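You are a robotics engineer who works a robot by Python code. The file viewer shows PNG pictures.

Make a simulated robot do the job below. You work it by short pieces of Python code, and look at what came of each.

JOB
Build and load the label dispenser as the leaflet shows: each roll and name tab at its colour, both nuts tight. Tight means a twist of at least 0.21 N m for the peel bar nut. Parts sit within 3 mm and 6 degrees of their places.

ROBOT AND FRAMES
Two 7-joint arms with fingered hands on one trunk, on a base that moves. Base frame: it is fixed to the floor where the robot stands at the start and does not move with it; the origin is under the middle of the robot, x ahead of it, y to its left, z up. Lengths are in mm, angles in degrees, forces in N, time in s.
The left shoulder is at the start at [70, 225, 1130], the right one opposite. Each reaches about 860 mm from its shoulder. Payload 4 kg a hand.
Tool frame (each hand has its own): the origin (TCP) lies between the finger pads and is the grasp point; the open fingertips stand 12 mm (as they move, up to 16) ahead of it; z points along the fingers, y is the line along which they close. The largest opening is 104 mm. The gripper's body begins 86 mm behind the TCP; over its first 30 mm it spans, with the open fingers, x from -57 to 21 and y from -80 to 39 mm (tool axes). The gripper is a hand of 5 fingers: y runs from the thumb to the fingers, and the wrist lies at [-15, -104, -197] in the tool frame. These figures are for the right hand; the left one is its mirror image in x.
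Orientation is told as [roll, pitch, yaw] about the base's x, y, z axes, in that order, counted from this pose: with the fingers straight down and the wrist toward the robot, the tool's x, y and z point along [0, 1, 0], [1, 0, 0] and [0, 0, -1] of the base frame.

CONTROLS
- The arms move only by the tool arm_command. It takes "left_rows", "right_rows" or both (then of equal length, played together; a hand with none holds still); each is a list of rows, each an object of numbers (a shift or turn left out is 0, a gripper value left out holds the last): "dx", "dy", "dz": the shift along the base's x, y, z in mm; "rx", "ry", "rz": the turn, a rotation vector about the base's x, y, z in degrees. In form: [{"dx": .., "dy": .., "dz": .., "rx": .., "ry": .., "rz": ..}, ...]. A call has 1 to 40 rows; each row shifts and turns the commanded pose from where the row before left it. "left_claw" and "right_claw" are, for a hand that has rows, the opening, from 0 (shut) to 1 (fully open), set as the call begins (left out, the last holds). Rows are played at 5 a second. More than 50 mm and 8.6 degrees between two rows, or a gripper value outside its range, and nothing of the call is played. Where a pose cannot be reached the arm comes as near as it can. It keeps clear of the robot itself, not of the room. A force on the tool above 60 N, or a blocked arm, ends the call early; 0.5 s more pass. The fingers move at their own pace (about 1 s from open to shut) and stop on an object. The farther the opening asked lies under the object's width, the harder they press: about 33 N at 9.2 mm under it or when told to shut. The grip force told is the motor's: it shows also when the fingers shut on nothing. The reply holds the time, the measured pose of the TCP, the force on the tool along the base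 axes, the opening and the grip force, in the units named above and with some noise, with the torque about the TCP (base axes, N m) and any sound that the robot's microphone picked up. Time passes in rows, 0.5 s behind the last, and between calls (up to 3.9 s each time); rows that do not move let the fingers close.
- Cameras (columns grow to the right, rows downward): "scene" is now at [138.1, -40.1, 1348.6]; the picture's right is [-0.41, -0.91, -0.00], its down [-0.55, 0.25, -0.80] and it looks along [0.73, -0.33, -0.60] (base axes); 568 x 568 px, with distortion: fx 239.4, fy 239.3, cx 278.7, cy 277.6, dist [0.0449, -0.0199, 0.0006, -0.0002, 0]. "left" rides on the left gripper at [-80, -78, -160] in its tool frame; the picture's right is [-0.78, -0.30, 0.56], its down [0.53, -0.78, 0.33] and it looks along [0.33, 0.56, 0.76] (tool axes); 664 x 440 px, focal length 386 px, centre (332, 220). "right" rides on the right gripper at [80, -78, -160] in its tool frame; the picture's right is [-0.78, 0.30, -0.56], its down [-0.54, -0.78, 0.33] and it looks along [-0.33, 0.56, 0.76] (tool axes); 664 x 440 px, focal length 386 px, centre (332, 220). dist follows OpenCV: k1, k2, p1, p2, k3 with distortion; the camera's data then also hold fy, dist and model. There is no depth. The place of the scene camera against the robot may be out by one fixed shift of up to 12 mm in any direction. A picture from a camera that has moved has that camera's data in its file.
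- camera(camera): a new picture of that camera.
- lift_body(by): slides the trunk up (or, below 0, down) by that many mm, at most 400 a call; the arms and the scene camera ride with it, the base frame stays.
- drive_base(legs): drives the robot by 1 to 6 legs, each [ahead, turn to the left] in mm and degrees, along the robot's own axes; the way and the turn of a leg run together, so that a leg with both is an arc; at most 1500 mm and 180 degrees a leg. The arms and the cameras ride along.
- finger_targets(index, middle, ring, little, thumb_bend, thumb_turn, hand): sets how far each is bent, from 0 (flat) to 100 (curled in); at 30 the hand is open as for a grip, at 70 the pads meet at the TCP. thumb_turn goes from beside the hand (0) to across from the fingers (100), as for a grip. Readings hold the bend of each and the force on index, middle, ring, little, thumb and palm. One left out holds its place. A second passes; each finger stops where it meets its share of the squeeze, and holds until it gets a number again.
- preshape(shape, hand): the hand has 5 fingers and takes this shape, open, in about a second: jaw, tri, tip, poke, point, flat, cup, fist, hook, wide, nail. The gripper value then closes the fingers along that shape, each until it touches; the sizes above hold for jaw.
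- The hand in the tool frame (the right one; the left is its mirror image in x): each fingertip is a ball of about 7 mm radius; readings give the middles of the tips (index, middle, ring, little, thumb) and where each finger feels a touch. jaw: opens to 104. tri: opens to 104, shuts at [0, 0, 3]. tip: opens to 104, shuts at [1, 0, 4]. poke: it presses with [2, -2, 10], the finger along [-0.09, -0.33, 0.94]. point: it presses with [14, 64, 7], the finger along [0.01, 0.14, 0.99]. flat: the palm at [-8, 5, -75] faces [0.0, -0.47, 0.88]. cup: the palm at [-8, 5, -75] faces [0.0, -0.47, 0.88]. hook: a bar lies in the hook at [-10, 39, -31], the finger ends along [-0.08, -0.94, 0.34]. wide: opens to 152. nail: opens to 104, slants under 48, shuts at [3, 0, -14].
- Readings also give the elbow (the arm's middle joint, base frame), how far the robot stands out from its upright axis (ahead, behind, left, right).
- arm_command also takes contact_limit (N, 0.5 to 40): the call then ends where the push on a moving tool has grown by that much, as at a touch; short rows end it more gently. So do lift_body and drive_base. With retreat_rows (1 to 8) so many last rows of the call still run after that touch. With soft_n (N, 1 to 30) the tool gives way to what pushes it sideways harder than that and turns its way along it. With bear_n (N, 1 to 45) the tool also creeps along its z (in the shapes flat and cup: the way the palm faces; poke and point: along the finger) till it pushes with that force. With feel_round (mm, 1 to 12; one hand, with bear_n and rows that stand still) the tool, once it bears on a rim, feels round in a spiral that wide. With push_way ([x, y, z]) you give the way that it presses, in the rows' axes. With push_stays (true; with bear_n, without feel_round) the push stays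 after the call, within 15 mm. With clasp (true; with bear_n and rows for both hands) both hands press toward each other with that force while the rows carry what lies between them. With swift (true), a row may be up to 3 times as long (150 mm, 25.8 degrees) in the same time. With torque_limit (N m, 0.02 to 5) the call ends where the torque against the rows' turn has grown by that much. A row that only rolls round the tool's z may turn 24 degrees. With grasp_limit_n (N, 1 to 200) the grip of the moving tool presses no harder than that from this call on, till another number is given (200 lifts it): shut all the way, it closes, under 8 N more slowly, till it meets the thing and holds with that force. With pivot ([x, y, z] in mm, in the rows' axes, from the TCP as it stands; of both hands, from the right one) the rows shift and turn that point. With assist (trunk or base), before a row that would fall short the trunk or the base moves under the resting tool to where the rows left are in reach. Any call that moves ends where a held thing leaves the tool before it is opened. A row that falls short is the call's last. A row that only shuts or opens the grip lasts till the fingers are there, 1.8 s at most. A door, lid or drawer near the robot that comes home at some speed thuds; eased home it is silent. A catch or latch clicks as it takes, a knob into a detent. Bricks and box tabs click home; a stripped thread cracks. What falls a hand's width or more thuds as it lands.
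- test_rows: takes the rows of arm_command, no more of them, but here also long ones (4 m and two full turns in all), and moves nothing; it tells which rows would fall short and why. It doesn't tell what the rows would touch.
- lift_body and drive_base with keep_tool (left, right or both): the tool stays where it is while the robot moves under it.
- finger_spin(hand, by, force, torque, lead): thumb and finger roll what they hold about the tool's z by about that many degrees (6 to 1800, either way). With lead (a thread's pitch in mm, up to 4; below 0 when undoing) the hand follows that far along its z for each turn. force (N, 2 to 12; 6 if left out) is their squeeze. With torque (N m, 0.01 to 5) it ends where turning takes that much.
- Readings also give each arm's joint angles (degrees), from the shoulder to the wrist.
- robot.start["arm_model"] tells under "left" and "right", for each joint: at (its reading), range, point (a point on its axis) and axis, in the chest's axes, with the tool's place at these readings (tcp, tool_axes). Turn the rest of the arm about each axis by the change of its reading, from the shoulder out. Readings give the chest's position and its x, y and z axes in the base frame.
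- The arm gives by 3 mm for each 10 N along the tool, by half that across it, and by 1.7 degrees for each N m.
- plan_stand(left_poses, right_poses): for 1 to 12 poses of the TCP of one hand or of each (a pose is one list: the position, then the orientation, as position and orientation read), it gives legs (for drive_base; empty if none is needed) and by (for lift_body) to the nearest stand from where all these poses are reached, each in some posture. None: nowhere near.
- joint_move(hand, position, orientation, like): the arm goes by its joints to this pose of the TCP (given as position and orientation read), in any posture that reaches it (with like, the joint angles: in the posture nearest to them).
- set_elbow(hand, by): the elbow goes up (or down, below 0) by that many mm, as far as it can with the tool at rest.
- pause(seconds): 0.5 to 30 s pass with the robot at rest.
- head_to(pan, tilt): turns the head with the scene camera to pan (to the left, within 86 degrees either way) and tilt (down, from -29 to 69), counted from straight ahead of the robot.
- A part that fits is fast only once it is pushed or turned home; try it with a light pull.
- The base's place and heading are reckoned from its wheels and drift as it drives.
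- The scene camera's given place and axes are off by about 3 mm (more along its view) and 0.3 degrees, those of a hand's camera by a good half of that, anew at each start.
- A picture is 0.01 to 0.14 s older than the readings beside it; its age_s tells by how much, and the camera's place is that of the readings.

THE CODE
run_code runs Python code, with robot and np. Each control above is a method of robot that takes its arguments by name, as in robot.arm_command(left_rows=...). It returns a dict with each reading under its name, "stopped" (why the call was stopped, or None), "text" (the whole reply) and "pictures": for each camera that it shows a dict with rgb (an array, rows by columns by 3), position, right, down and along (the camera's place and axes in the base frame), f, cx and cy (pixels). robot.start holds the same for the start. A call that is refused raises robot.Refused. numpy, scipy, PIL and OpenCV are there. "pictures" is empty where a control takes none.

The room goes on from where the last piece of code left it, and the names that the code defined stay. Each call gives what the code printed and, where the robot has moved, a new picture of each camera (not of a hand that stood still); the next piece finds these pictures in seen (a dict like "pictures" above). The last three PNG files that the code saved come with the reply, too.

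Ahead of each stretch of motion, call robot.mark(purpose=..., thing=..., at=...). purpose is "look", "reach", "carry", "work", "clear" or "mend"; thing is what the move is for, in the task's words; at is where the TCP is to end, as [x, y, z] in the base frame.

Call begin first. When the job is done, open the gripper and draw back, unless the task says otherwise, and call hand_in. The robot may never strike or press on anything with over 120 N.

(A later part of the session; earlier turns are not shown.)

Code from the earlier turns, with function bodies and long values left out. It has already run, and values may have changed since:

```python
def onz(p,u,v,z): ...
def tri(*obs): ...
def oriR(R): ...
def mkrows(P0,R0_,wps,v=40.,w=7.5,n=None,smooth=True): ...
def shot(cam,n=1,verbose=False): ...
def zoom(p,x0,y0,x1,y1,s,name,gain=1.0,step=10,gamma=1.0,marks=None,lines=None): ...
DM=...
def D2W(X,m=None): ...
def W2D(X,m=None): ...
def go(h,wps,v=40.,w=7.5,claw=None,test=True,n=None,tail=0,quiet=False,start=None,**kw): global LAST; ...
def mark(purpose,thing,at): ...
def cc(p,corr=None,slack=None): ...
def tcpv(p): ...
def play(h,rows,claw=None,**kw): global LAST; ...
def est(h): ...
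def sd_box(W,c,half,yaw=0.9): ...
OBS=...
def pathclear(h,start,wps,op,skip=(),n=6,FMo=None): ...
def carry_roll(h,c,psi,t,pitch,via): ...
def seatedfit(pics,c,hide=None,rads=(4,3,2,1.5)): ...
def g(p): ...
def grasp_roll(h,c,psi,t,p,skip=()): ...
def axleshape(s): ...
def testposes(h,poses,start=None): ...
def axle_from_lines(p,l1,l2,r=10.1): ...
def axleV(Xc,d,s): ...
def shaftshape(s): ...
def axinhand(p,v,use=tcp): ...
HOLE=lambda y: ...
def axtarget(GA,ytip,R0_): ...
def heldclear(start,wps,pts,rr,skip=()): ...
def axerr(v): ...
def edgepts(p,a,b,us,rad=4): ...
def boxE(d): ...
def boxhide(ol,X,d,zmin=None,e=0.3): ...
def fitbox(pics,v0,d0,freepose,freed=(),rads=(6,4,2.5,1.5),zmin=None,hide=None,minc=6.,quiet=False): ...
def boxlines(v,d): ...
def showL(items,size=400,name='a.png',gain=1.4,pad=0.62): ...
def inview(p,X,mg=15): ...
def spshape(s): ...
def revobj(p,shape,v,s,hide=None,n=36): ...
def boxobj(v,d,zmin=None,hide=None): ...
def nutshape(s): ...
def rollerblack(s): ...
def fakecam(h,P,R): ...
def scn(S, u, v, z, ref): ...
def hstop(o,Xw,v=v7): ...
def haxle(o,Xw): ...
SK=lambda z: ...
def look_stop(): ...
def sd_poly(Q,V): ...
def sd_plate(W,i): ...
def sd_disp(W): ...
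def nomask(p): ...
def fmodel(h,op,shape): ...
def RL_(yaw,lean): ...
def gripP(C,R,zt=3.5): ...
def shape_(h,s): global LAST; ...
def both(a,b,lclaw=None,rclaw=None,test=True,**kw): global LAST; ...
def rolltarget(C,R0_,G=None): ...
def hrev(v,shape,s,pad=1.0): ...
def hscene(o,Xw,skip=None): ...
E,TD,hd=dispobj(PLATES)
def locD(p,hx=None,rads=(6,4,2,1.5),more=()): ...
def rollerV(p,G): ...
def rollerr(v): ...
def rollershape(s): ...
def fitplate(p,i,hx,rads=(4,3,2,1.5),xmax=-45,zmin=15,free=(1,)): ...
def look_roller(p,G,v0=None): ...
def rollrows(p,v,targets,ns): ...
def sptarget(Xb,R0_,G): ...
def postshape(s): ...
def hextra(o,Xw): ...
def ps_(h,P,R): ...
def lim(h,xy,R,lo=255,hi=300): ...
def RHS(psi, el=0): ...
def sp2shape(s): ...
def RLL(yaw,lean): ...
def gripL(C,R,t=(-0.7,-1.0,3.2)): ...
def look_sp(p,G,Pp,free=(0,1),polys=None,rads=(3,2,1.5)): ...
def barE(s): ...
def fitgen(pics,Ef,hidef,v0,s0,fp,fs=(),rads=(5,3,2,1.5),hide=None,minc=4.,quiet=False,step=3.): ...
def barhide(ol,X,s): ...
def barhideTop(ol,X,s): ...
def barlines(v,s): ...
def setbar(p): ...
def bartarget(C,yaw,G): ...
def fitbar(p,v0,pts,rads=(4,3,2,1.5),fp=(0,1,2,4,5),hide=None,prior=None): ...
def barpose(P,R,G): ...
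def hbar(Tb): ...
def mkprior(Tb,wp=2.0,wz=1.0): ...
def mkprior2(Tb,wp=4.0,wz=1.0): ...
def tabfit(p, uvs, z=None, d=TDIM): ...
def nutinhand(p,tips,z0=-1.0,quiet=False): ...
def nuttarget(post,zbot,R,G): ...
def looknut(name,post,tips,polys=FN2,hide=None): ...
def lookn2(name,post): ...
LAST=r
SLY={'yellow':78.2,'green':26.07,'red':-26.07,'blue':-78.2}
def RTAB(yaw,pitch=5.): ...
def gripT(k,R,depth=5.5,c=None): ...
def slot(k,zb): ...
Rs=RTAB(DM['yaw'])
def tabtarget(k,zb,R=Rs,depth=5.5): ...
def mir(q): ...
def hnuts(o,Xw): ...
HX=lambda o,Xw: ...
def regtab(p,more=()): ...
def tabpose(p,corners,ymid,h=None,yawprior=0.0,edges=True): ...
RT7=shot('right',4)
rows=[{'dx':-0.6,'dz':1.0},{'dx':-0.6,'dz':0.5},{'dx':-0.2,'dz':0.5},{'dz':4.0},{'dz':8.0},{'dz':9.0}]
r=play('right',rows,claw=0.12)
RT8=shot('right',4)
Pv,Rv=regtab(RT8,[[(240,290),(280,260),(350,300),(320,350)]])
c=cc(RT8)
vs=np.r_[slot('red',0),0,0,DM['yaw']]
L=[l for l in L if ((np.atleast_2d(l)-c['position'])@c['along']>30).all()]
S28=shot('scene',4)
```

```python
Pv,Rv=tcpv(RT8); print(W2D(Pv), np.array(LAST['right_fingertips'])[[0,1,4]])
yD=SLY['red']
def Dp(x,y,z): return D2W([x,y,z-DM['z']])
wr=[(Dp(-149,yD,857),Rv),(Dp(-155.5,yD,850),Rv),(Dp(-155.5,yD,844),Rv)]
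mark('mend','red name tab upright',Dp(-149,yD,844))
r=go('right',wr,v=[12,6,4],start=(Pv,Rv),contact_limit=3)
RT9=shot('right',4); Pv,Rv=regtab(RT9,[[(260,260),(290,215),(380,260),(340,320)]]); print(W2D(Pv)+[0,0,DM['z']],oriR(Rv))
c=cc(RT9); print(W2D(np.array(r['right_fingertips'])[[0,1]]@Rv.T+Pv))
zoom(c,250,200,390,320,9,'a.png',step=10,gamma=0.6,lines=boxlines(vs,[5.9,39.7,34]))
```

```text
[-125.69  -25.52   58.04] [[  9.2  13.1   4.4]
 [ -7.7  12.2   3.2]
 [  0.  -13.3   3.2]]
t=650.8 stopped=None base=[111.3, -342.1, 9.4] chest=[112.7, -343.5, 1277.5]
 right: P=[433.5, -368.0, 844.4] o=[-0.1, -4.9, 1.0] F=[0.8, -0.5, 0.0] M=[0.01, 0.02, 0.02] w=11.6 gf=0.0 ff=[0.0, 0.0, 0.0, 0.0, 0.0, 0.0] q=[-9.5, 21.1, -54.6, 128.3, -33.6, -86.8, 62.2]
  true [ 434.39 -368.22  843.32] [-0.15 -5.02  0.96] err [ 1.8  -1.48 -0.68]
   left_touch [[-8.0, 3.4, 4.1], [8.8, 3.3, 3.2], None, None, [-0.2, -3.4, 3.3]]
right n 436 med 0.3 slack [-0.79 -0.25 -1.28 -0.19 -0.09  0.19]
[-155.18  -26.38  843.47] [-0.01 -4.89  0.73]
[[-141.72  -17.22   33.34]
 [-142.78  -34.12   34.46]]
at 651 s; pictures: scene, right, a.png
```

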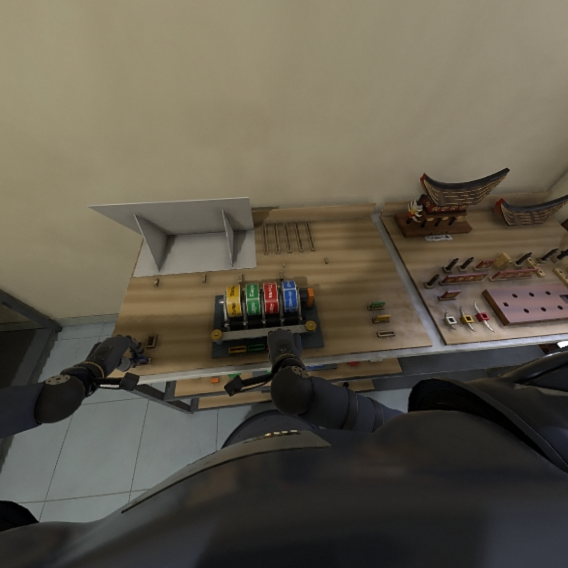

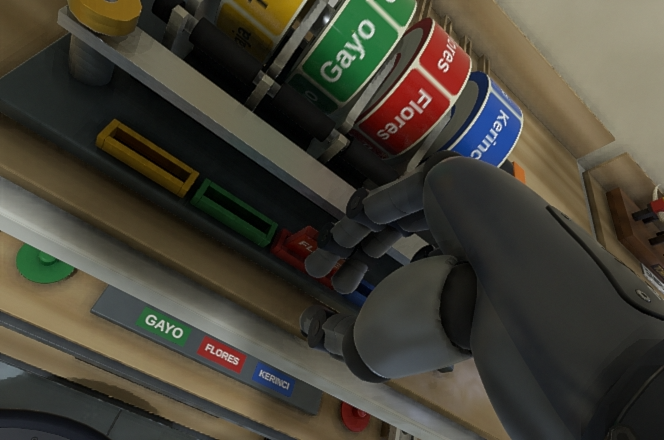

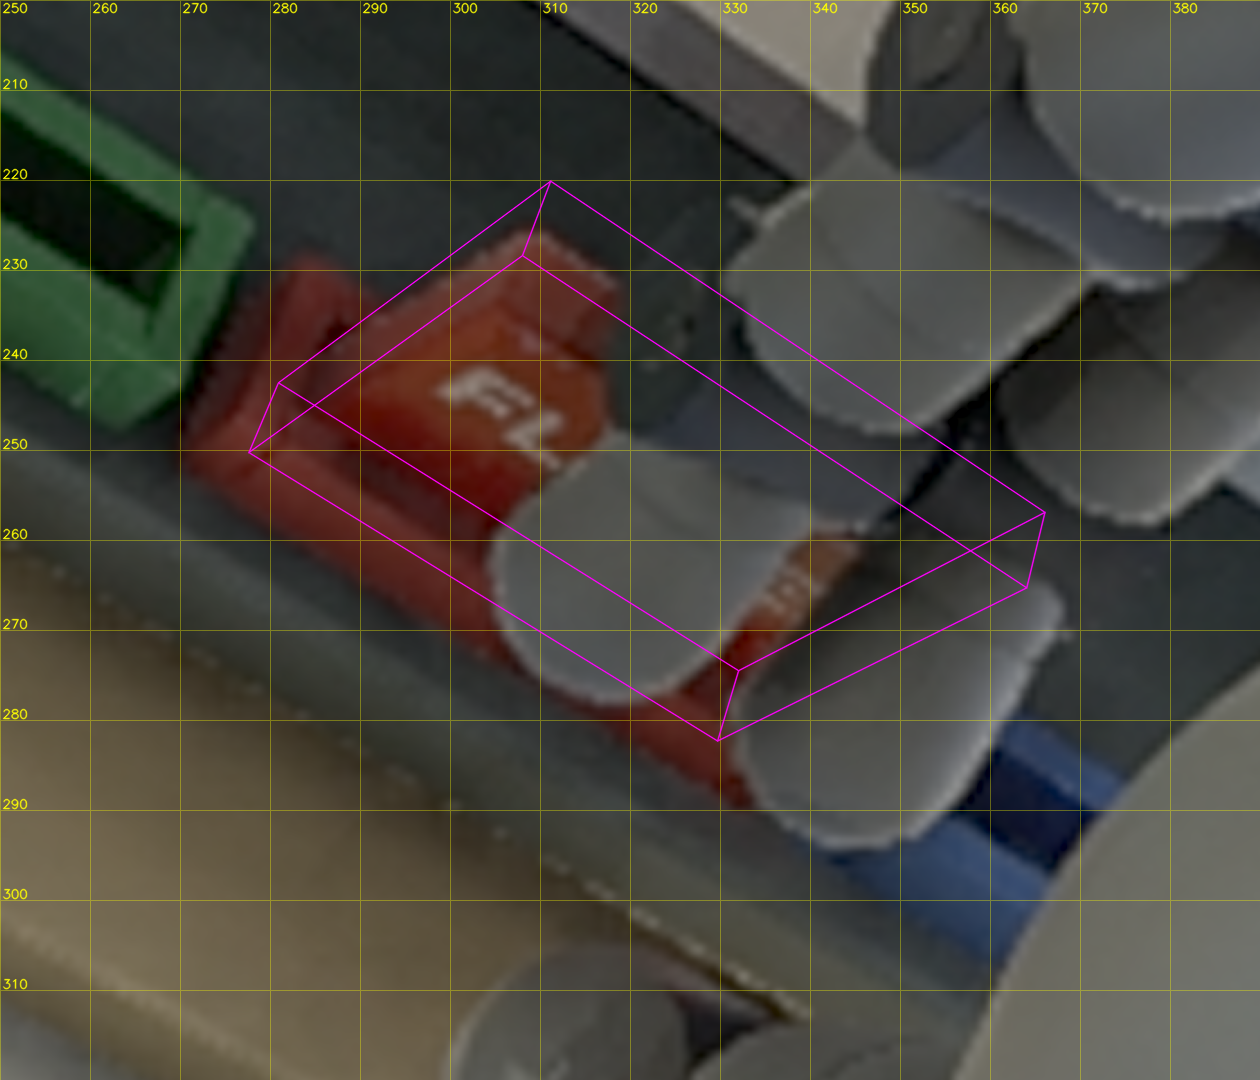

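```python
X,e=tri((cc(RT8),273.3,284),(cc(RT9),309,225)); print(W2D(X)-[DM['tx']+2.95,SLY['red']+19.85,0],e)
r=play('right',[{'dx':1.5}]*4,contact_limit=2)
RTa=shot('right',4); Pv,Rv=regtab(RTa,[[(260,260),(290,215),(380,260),(340,320)]]); print(W2D(Pv)+[0,0,DM['z']],oriR(Rv))
c=cc(RTa)
zoom(c,250,200,390,320,9,'a.png',step=10,gamma=0.6,lines=boxlines(vs,[5.9,39.7,34]))
```

```text
[-3.6  -0.03 33.96] [0.1, 0.1]
t=652.0 stopped=None base=[111.3, -342.1, 9.4] chest=[112.7, -343.5, 1277.5]
 right: P=[440.3, -369.3, 843.4] o=[0.0, -4.9, 1.0] F=[0.5, -0.3, 0.0] M=[-0.02, 0.0, 0.01] w=11.6 gf=0.0 ff=[0.1, 0.0, 0.0, 0.0, 0.0, 0.0] q=[-8.8, 21.0, -53.9, 127.8, -32.7, -86.4, 61.8]
   left_touch : [[-8.3, 2.0, 4.6], [8.8, 3.4, 2.8], None, None, [0.1, -2.4, 3.1]]
right n 433 med 0.33 slack [-1.08 -1.7  -0.23 -0.15 -0.04  0.09]
[-148.8   -26.65  843.07] [-0.   -4.92  0.7 ]
at 652 s; pictures: scene, right, a.png
```

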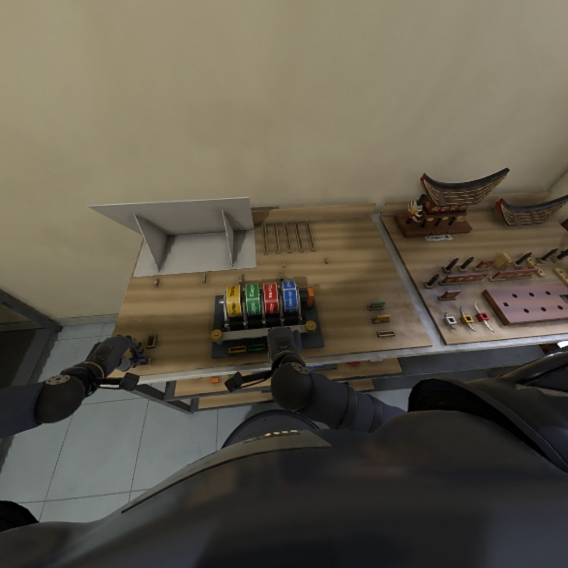

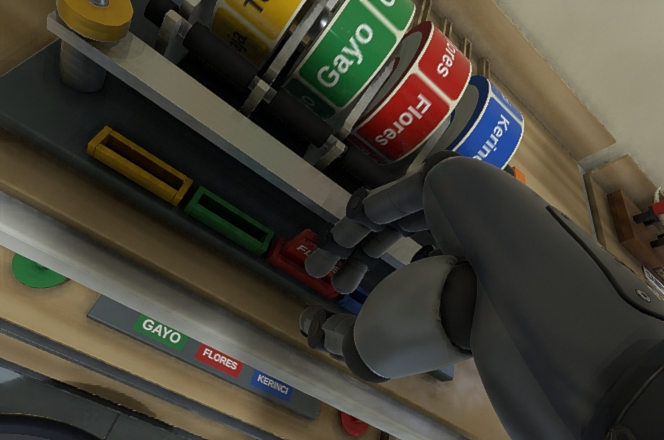

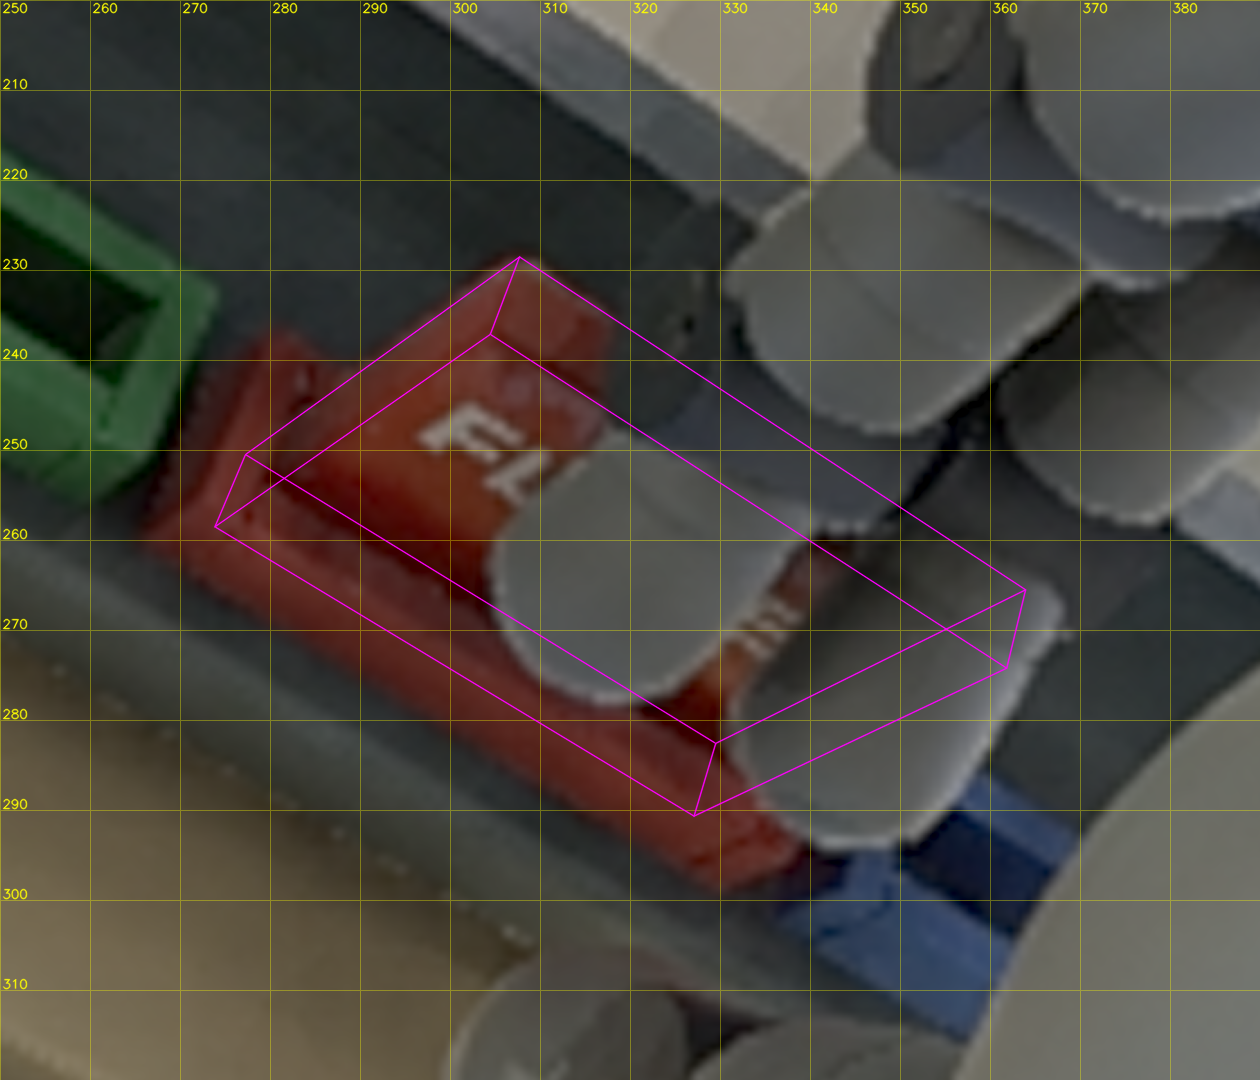

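```python
OBS['tred']=lambda W:sd_box(W,slot('red',17),(3,20,17))
Pr,Rr=tcpv(RTa); Pl,Rl=est('left')
Ry1=RTAB(0.9); Pq=gripT('yellow',Ry1,4.5)
wr=[(Pr+[-4,0,4],Rr),(Pr+[-3,-25,24],Rs),(np.array([450,-500,874.]),Rs),(np.array([515,-665,864.]),Ry1),(Pq+[0,0,20],Ry1),(Pq+[0,0,4],Ry1)]
Ph=tabtarget('blue',14); print(Ph)
wl=[(Pl+[0,0,13],Rl),(Pl+[-5,-20,38],Rs),(np.array([452,-140,877.]),Rs),(np.array([457,-385,879.]),Rs),(Ph+[-1,0,12],Rs),(Ph,Rs)]
print(pathclear('right',(Pr+[-2,0,2],Rr),wr,25,FMo=fmodel('right',25,'tri'),skip=('tred',)),pathclear('left',(Pl,Rl),wl,2,skip=('tblue',),FMo=fmodel('left',2,'tri')))
a=mkrows(Pl,Rl,wl,v=[5,18,40,42,20,6]); b=mkrows(Pr,Rr,wr,v=[5,18,38,40,18,5]); print(len(a),len(b))
mark('carry','blue name tab to the blue slot (left hand); right hand to the yellow tab',Ph)
r=both(a[:3],b[:3])
r=both(a[3:],b[3:],rclaw=0.25)
LT3=shot('left',4); RTb=shot('right',4); print(np.array(r['left_fingertips'])[[0,1,4]])
zoom(RTb,220,200,380,370,7,'a.png',step=10,gamma=0.7); zoom(LT3,290,240,430,360,9,'b.png',step=10,gamma=0.55)
```

```text
[ 466.06 -418.35  853.02]
(9.2, 'tyellow', 24, 5, np.float64(0.83)) (5.5, 'bar', 0, 5, np.float64(1.0))
19 18
t=653.0 stopped=None base=[111.3, -342.1, 9.4] chest=[113.1, -345.0, 1278.1]
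 left: P=[458.0, -2.4, 838.0] o=[0.2, -4.7, 1.0] F=[0.0, -0.1, -0.9] M=[-0.02, 0.0, 0.01] w=1.5 gf=9.4 ff=[4.6, 4.7, 0.1, 0.1, 9.4, 0.0] q=[68.9, 71.4, -123.7, 123.4, -8.1, -45.1, 99.3]
 right: P=[434.8, -380.0, 858.0] o=[0.0, -4.9, 1.0] F=[-0.1, -0.8, -0.6] M=[-0.01, 0.01, -0.02] w=11.7 gf=0.0 ff=[0.2, 0.1, 0.0, 0.1, 0.1, 0.0] q=[-9.2, 23.0, -53.7, 131.6, -31.8, -88.4, 61.3]
   left_touch : [[-8.1, 3.0, 3.8], [8.1, 2.6, 3.1], None, None, [-0.4, -3.1, 2.6]]
t=656.5 stopped=None base=[111.3, -342.1, 9.4] chest=[113.3, -345.0, 1277.6]
 left: P=[464.7, -418.6, 853.7] o=[-0.2, -5.0, 1.0] F=[0.6, -0.3, -0.6] M=[-0.01, 0.02, -0.01] w=0.8 gf=10.0 ff=[4.6, 4.3, 0.1, 0.0, 9.1, 0.0] q=[50.9, -1.7, -106.3, 104.0, 7.7, -97.6, 102.6]
 right: P=[525.2, -693.7, 830.5] o=[0.0, -4.9, 1.0] F=[0.3, 0.7, 0.6] M=[0.0, -0.04, 0.0] w=25.0 gf=0.1 ff=[0.0, 0.0, 0.0, 0.0, 0.0, 0.0] q=[-39.3, 82.9, -15.0, 119.9, -11.1, -37.0, 98.6]
   left_touch : [[-9.0, 2.9, 4.7], [10.4, 2.3, 3.1], None, None, [0.4, -3.2, 3.6]]
[[-8.8  8.6  3. ]
 [ 9.6  8.4  3.9]
 [-0.1 -7.9  3.9]]
at 657 s; pictures: scene, right, left, a.png, b.png
```

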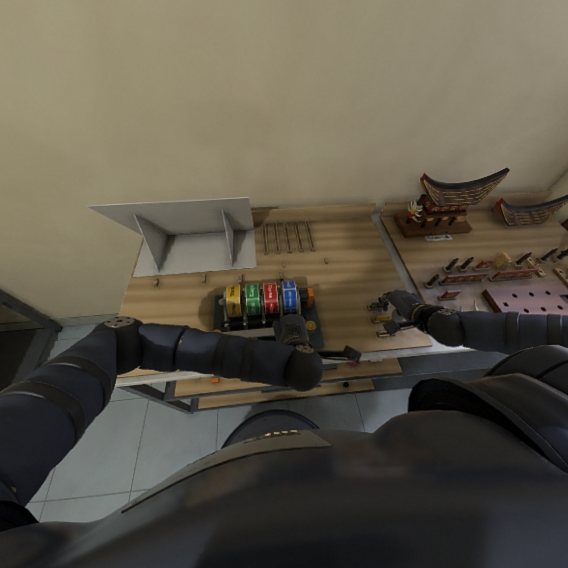

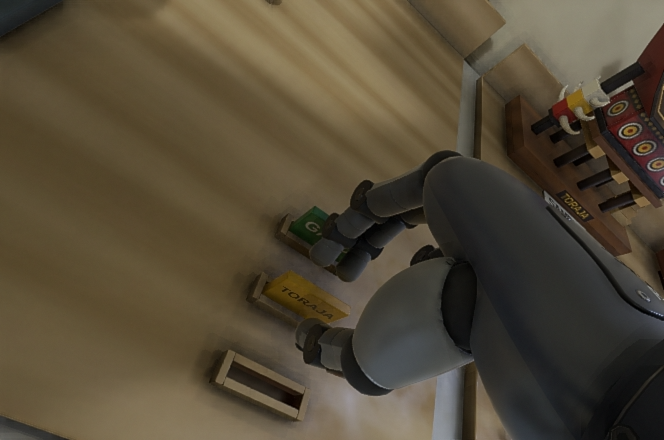

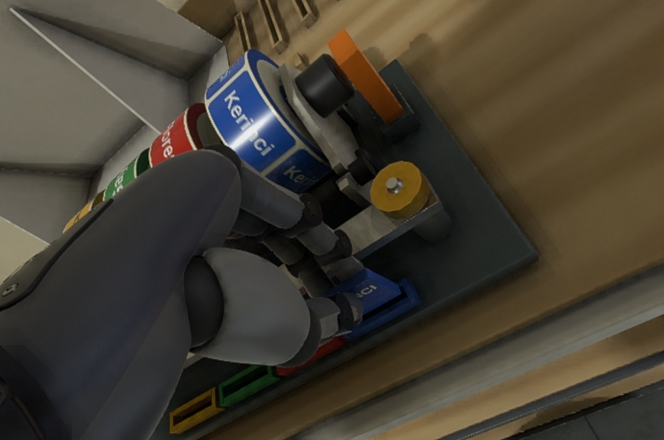

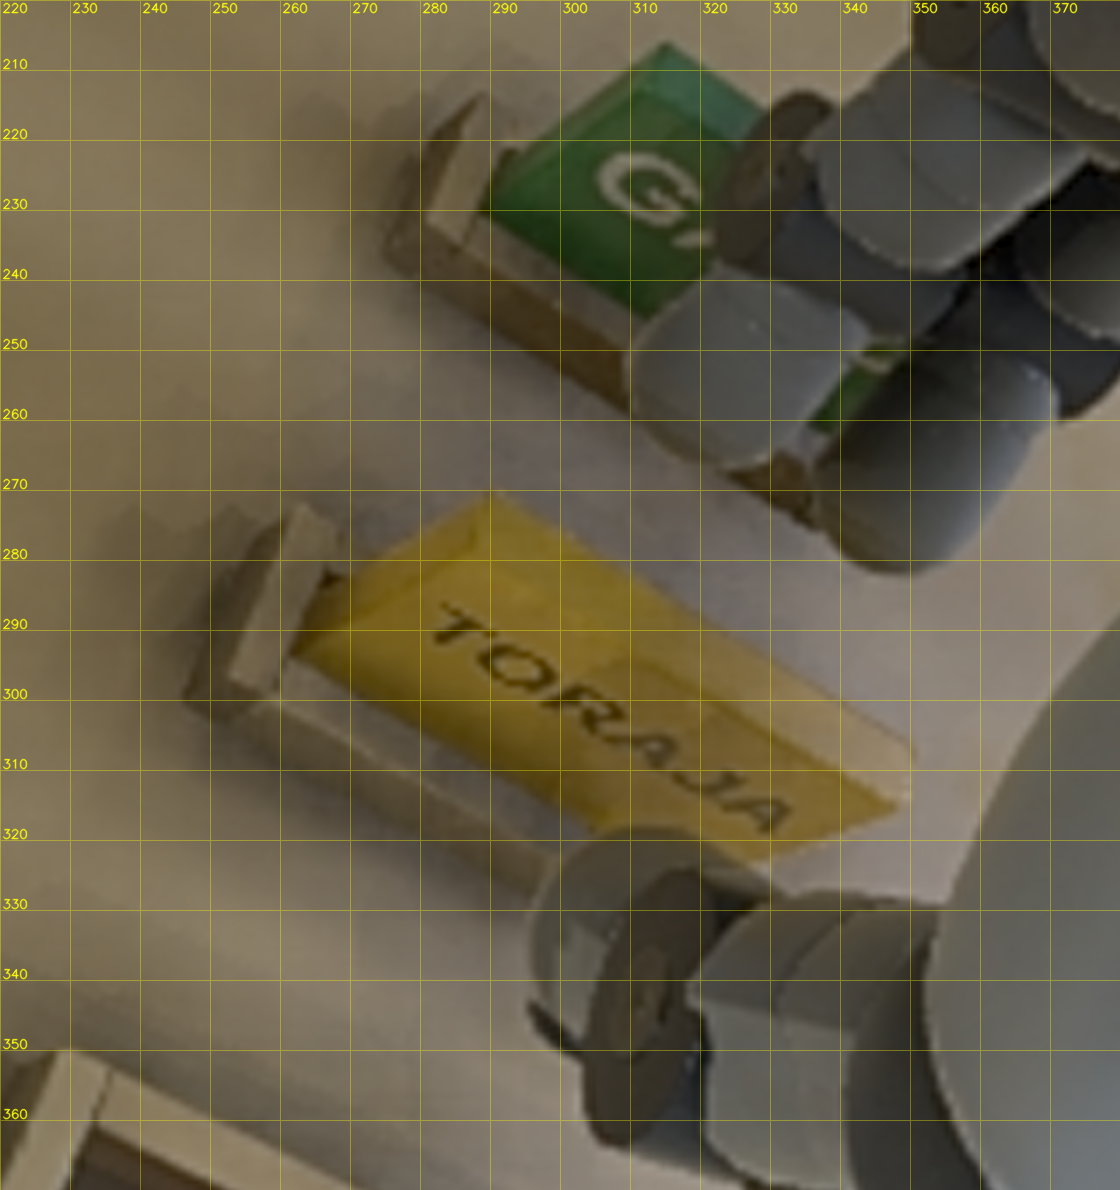

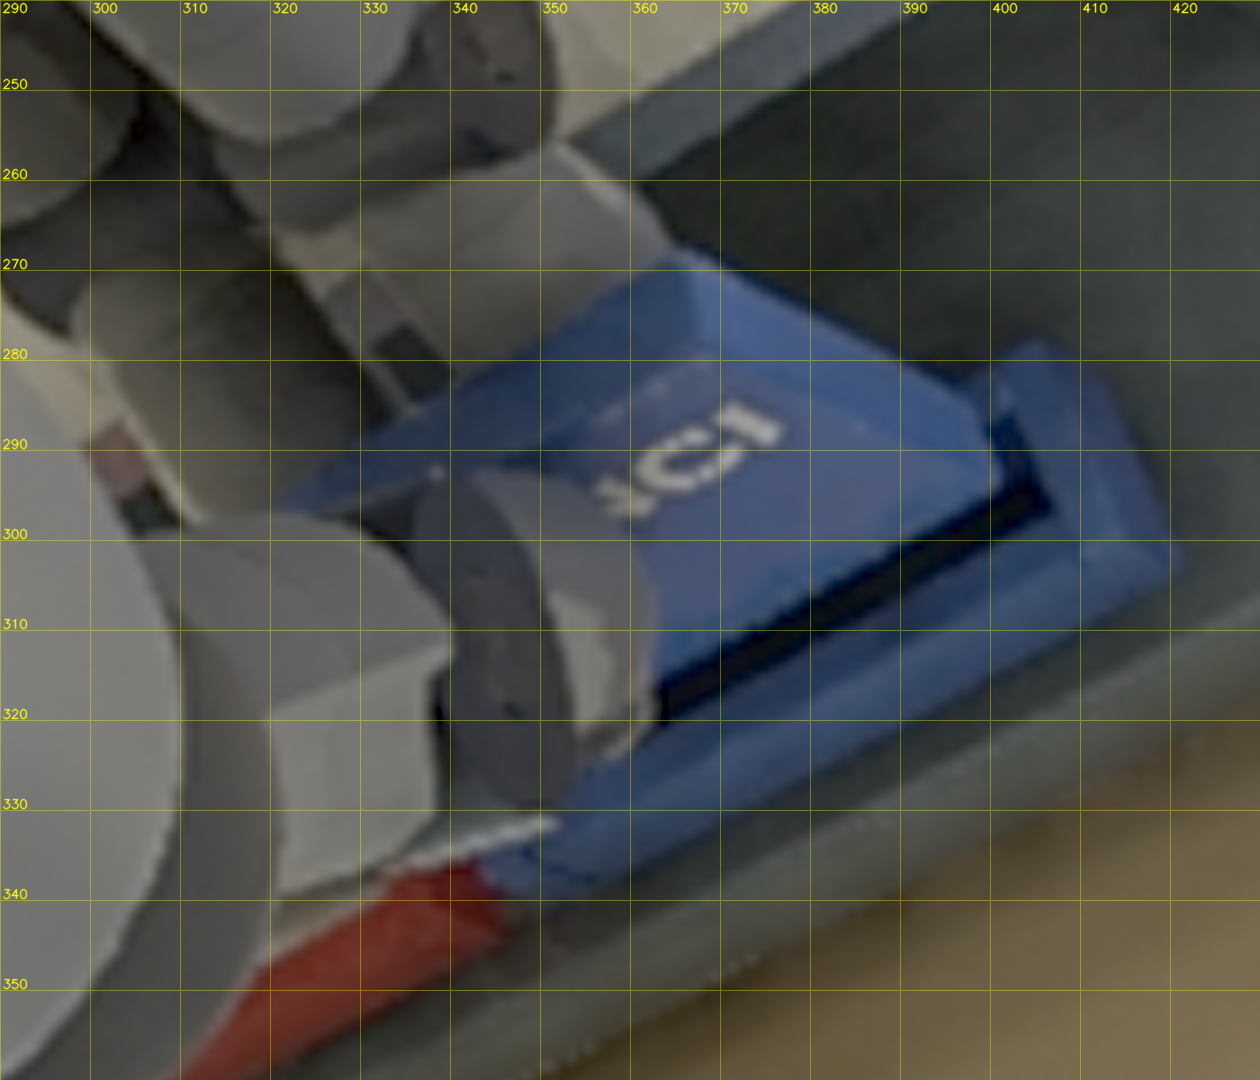

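```python
Pv,Rv=regtab(LT3,[[(270,365),(340,333),(348,345),(280,378)]]); print(Pv,oriR(Rv))
CL=[(365,267.2),(369,278.5),(401.7,294.2),(398,284.7)]
for ym in (-0.5,0.2):
    x=tabpose(LT3,CL,ym,34); print('   bottom in D',W2D(x[:3])-[DM['tx'],SLY['blue'],0],'top over TCP',x[2]+34-Pv[2])
c=cc(LT3); L=list(E@TD[1].T+TD[0]); L=[l for l in L if ((np.atleast_2d(l)-c['position'])@c['along']>30).all()]
zoom(c,290,240,430,360,9,'a.png',step=0,gamma=0.55,lines=L+boxlines(x,[5.9,39.7,34]))
zoom(c,150,20,560,440,3,'b.png',step=0,gamma=0.65,lines=L)
```

```text
left n 350 med 0.19 slack [ 0.5   1.75 -0.63 -0.01 -0.1   0.14]
[ 463.76 -418.59  853.64] [ 0.08 -5.12  0.96]
tab [ 464.78 -419.34  822.48   -0.72   -2.51   -0.31] pinch in tab [ 0.    0.4  27.56] res [ 0.2  0.2  0.  -0.4 -0.  -0.  -0.3 -0.2]
   bottom in D [-0.82 -0.98 15.61] top over TCP 2.8394952474292268
tab [ 465.44 -418.92  821.12   -0.89   -2.3    -0.38] pinch in tab [ 0.01 -0.12 28.97] res [ 0.2  0.3  0.  -0.4 -0.  -0.  -0.2 -0.2]
   bottom in D [-0.15 -0.56 14.26] top over TCP 1.4838201863416316
at 657 s; pictures: a.png, b.png
```

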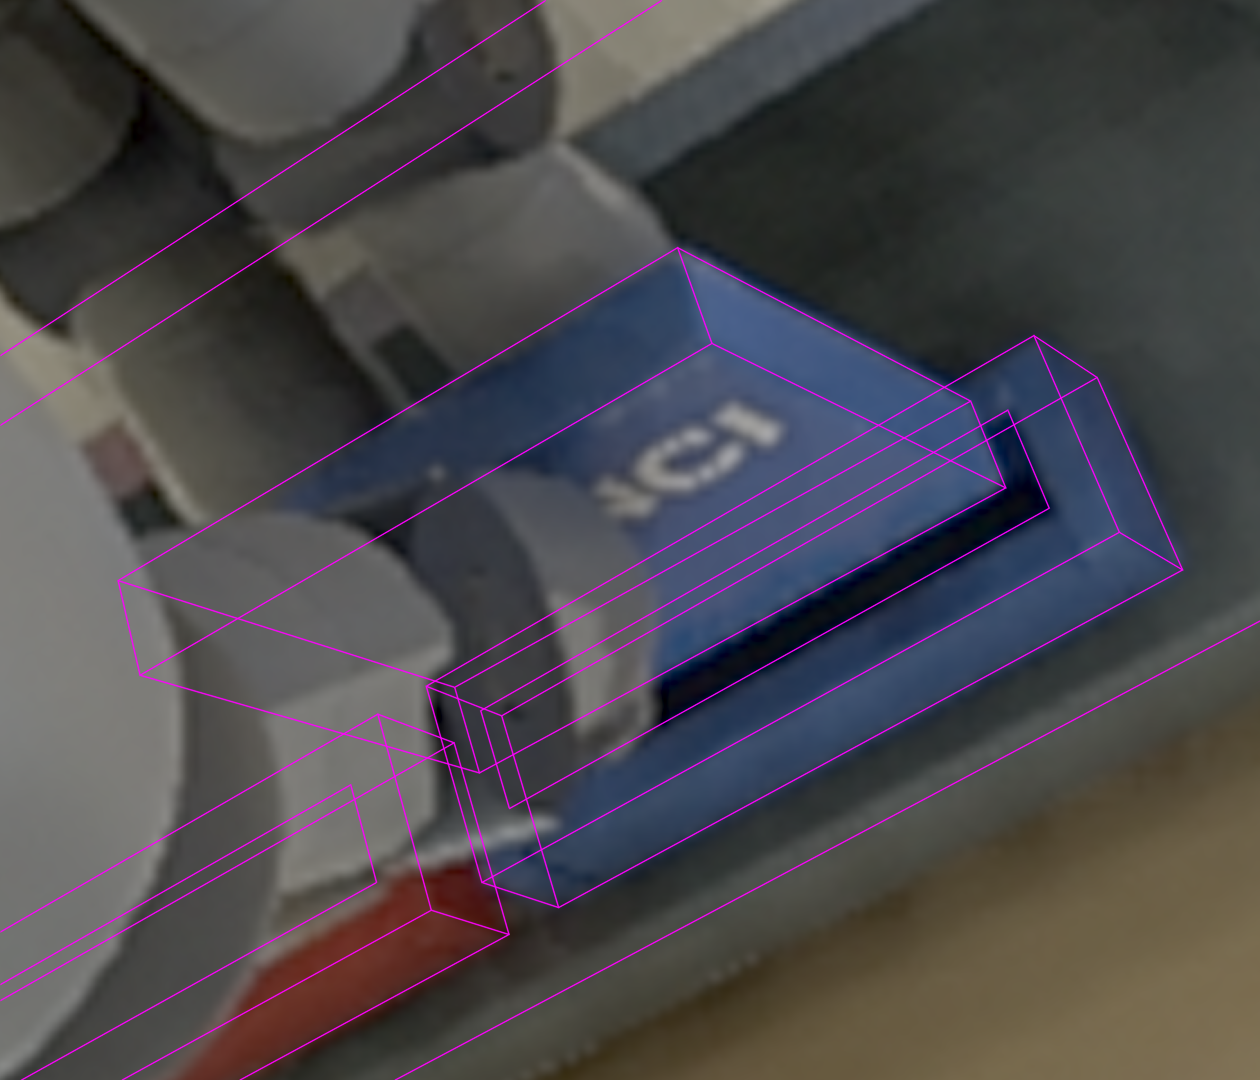

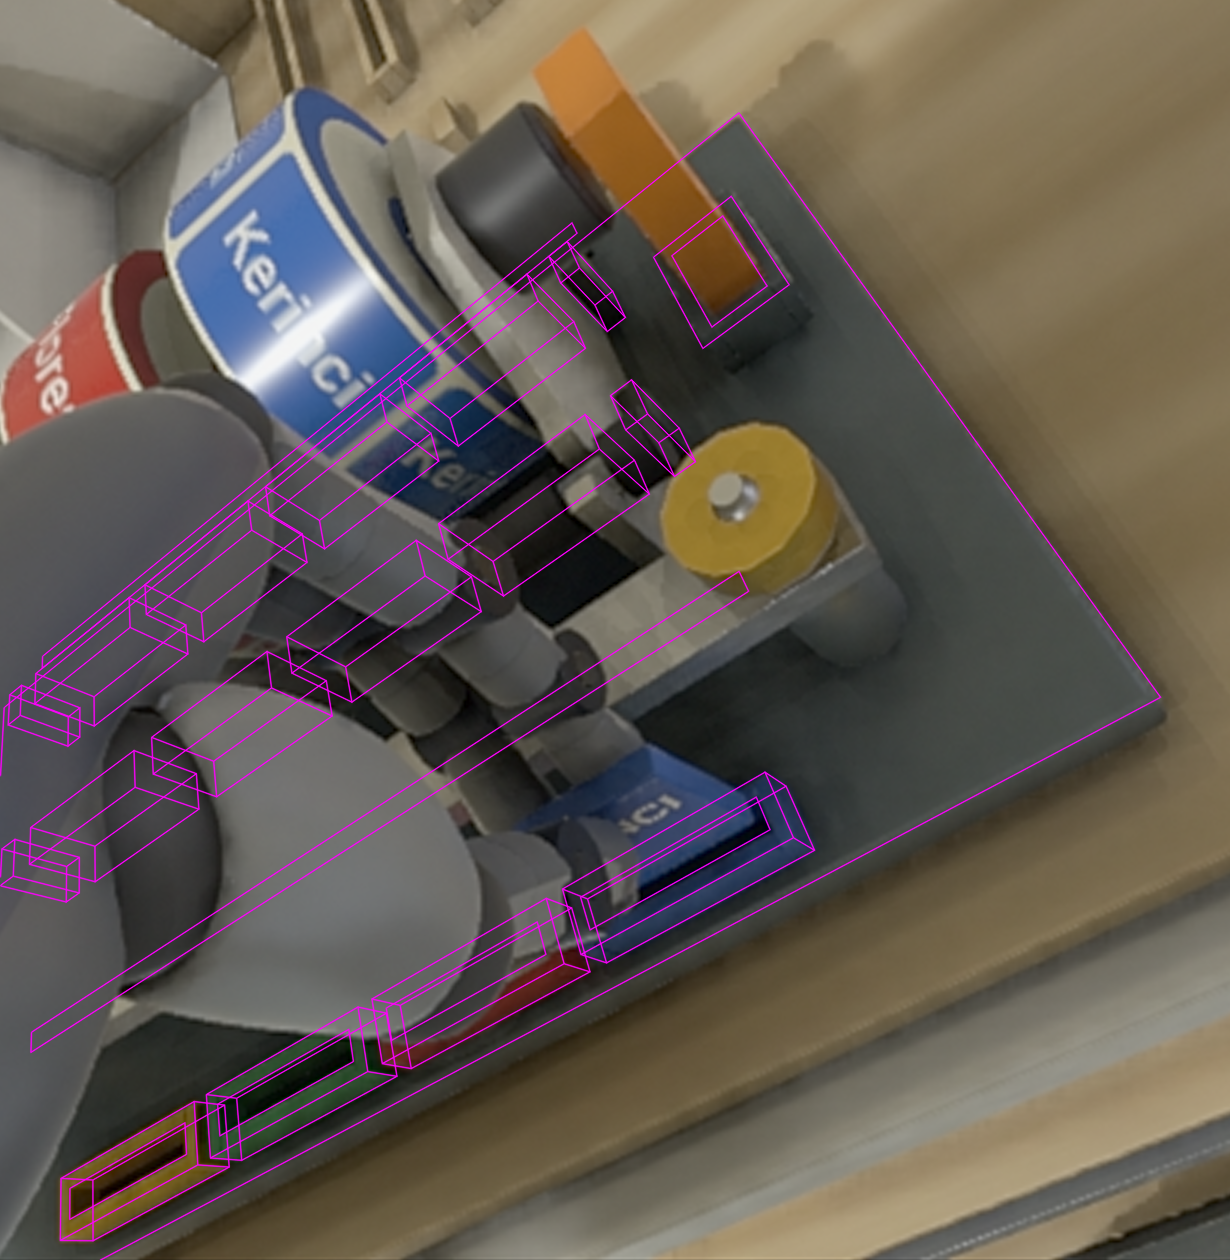

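```python
rows=[{'dx':0.35,'dy':0.7,'dz':-2.0,'rz':1.0}]+[{'dz':-1.3}]*6
r=play('left',rows,contact_limit=1.5)
LT4=shot('left',4); Pv,Rv=regtab(LT4,[[(270,365),(340,333),(348,345),(280,378)]]); print(Pv,oriR(Rv))
c=cc(LT4); vsb=np.r_[slot('blue',4.6),0,0,DM['yaw']]
zoom(c,310,250,430,345,10,'a.png',step=10,gamma=0.55,lines=boxlines(vsb,[5.9,39.7,34]))
zoom(c,310,250,430,345,10,'b.png',step=10,gamma=0.55)
```

```text
t=658.3 stopped=None base=[111.3, -342.1, 9.4] chest=[113.3, -344.8, 1277.9]
 left: P=[466.2, -418.3, 843.6] o=[-0.1, -5.0, 2.0] F=[0.1, -0.4, 1.5] M=[0.05, 0.01, 0.01] w=0.8 gf=9.5 ff=[5.2, 4.4, 0.0, 0.0, 9.6, 0.1] q=[47.0, -1.1, -104.2, 102.2, 4.1, -97.2, 100.1]
   left_touch : [[-9.4, 3.0, 3.9], [9.1, 3.5, 2.7], None, None, [-0.1, -3.3, 2.8]]
left n 322 med 0.22 slack [ 1.13  2.41 -1.01 -0.01 -0.15  0.3 ]
[ 464.58 -418.19  843.16] [ 0.05 -5.08  1.94]
at 658 s; pictures: scene, left, a.png, b.png
```

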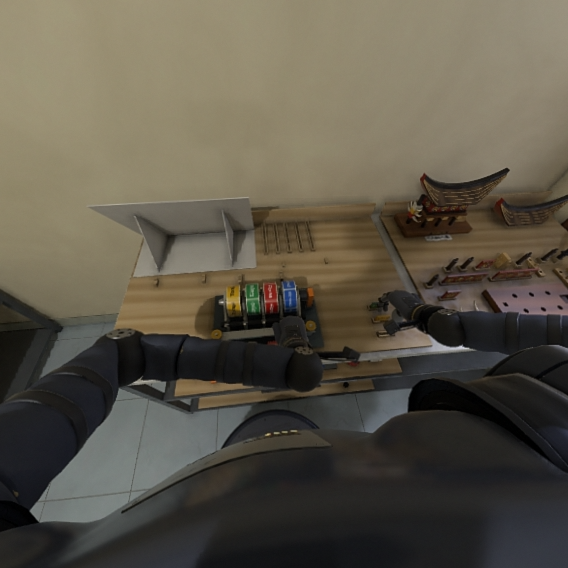

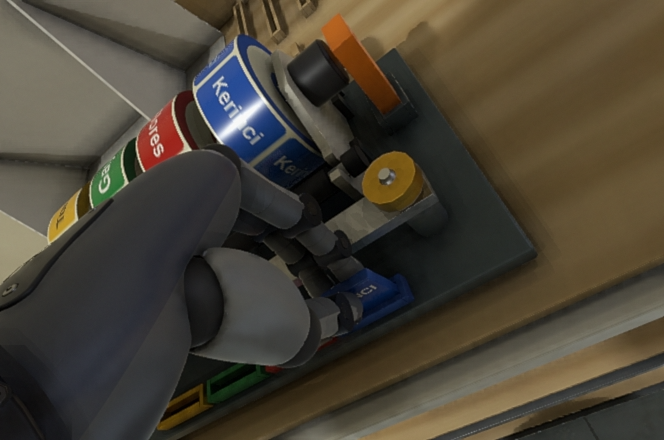

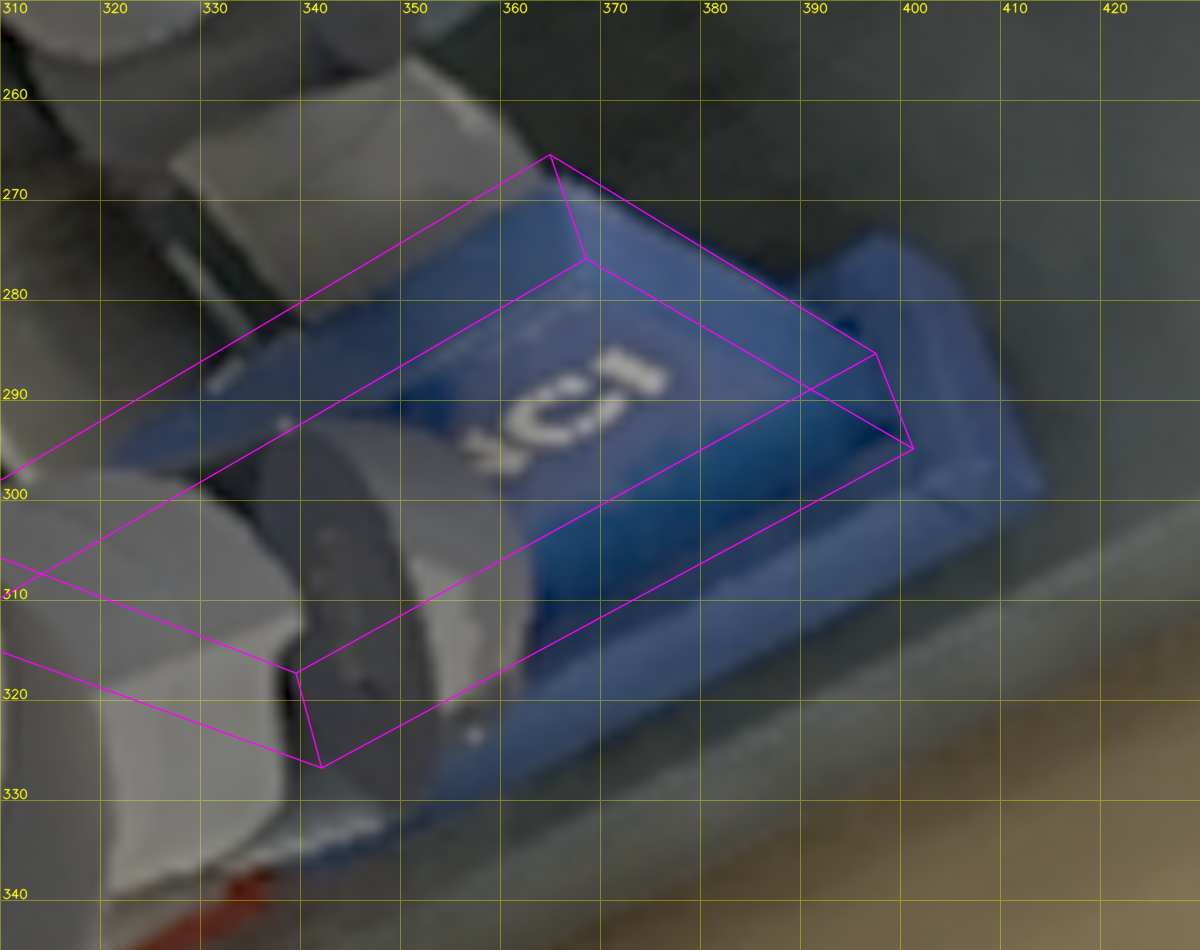

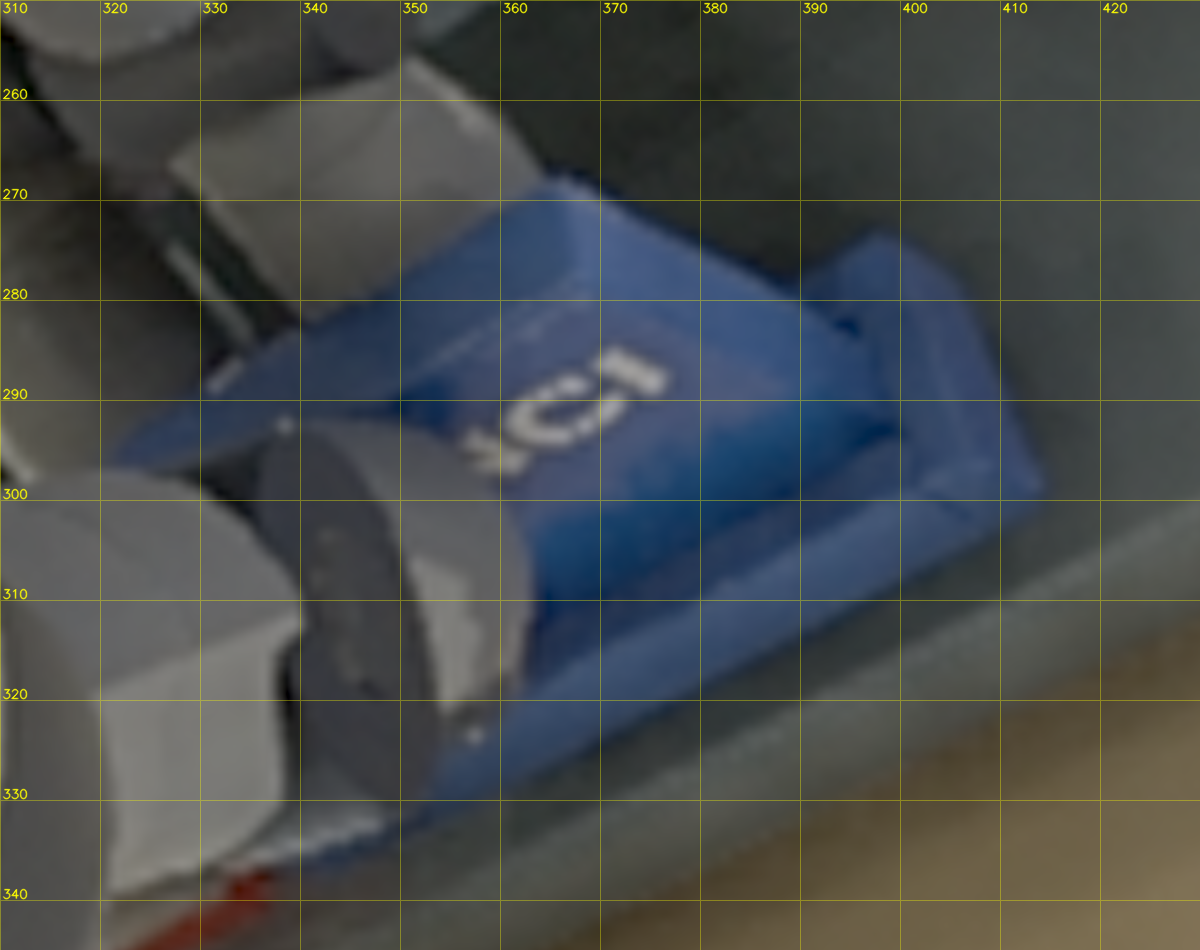

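```python
print(W2D(Pv))
mark('clear','blue name tab',Pv+[2,0,22])
rows=[{'dx':0.2,'dz':0.6},{'dx':0.7,'dz':1.2},{'dx':0.8,'dz':1.2},{'dx':0.7,'dz':1.2},{'dz':3.0}]
r=play('left',rows,claw=0.08)
LT5=shot('left',4); Pv,Rv=regtab(LT5,[[(270,365),(340,333),(348,345),(280,378)]]); print(W2D(Pv),oriR(Rv))
c=cc(LT5); vsb=np.r_[slot('blue',0),0,0,DM['yaw']]
zoom(c,310,250,430,345,10,'a.png',step=10,gamma=0.55,lines=boxlines(vsb,[5.9,39.7,34]))
```

```text
[-124.34  -78.02   36.3 ]
t=660.4 stopped=None base=[111.3, -342.1, 9.4] chest=[113.3, -344.8, 1277.9]
 left: P=[467.6, -418.7, 851.2] o=[-0.1, -5.0, 2.0] F=[0.4, -0.1, -0.1] M=[-0.02, -0.02, -0.04] w=6.1 gf=0.1 ff=[0.1, 0.1, 0.1, 0.0, 0.1, 0.1] q=[47.4, -1.1, -103.5, 103.0, 4.6, -97.9, 99.5]
left n 310 med 0.36 slack [-0.02  0.57  1.91  0.04  0.03  0.16]
[-119.14  -77.98   43.22] [-0.17 -5.13  1.81]
at 660 s; pictures: scene, left, a.png
```

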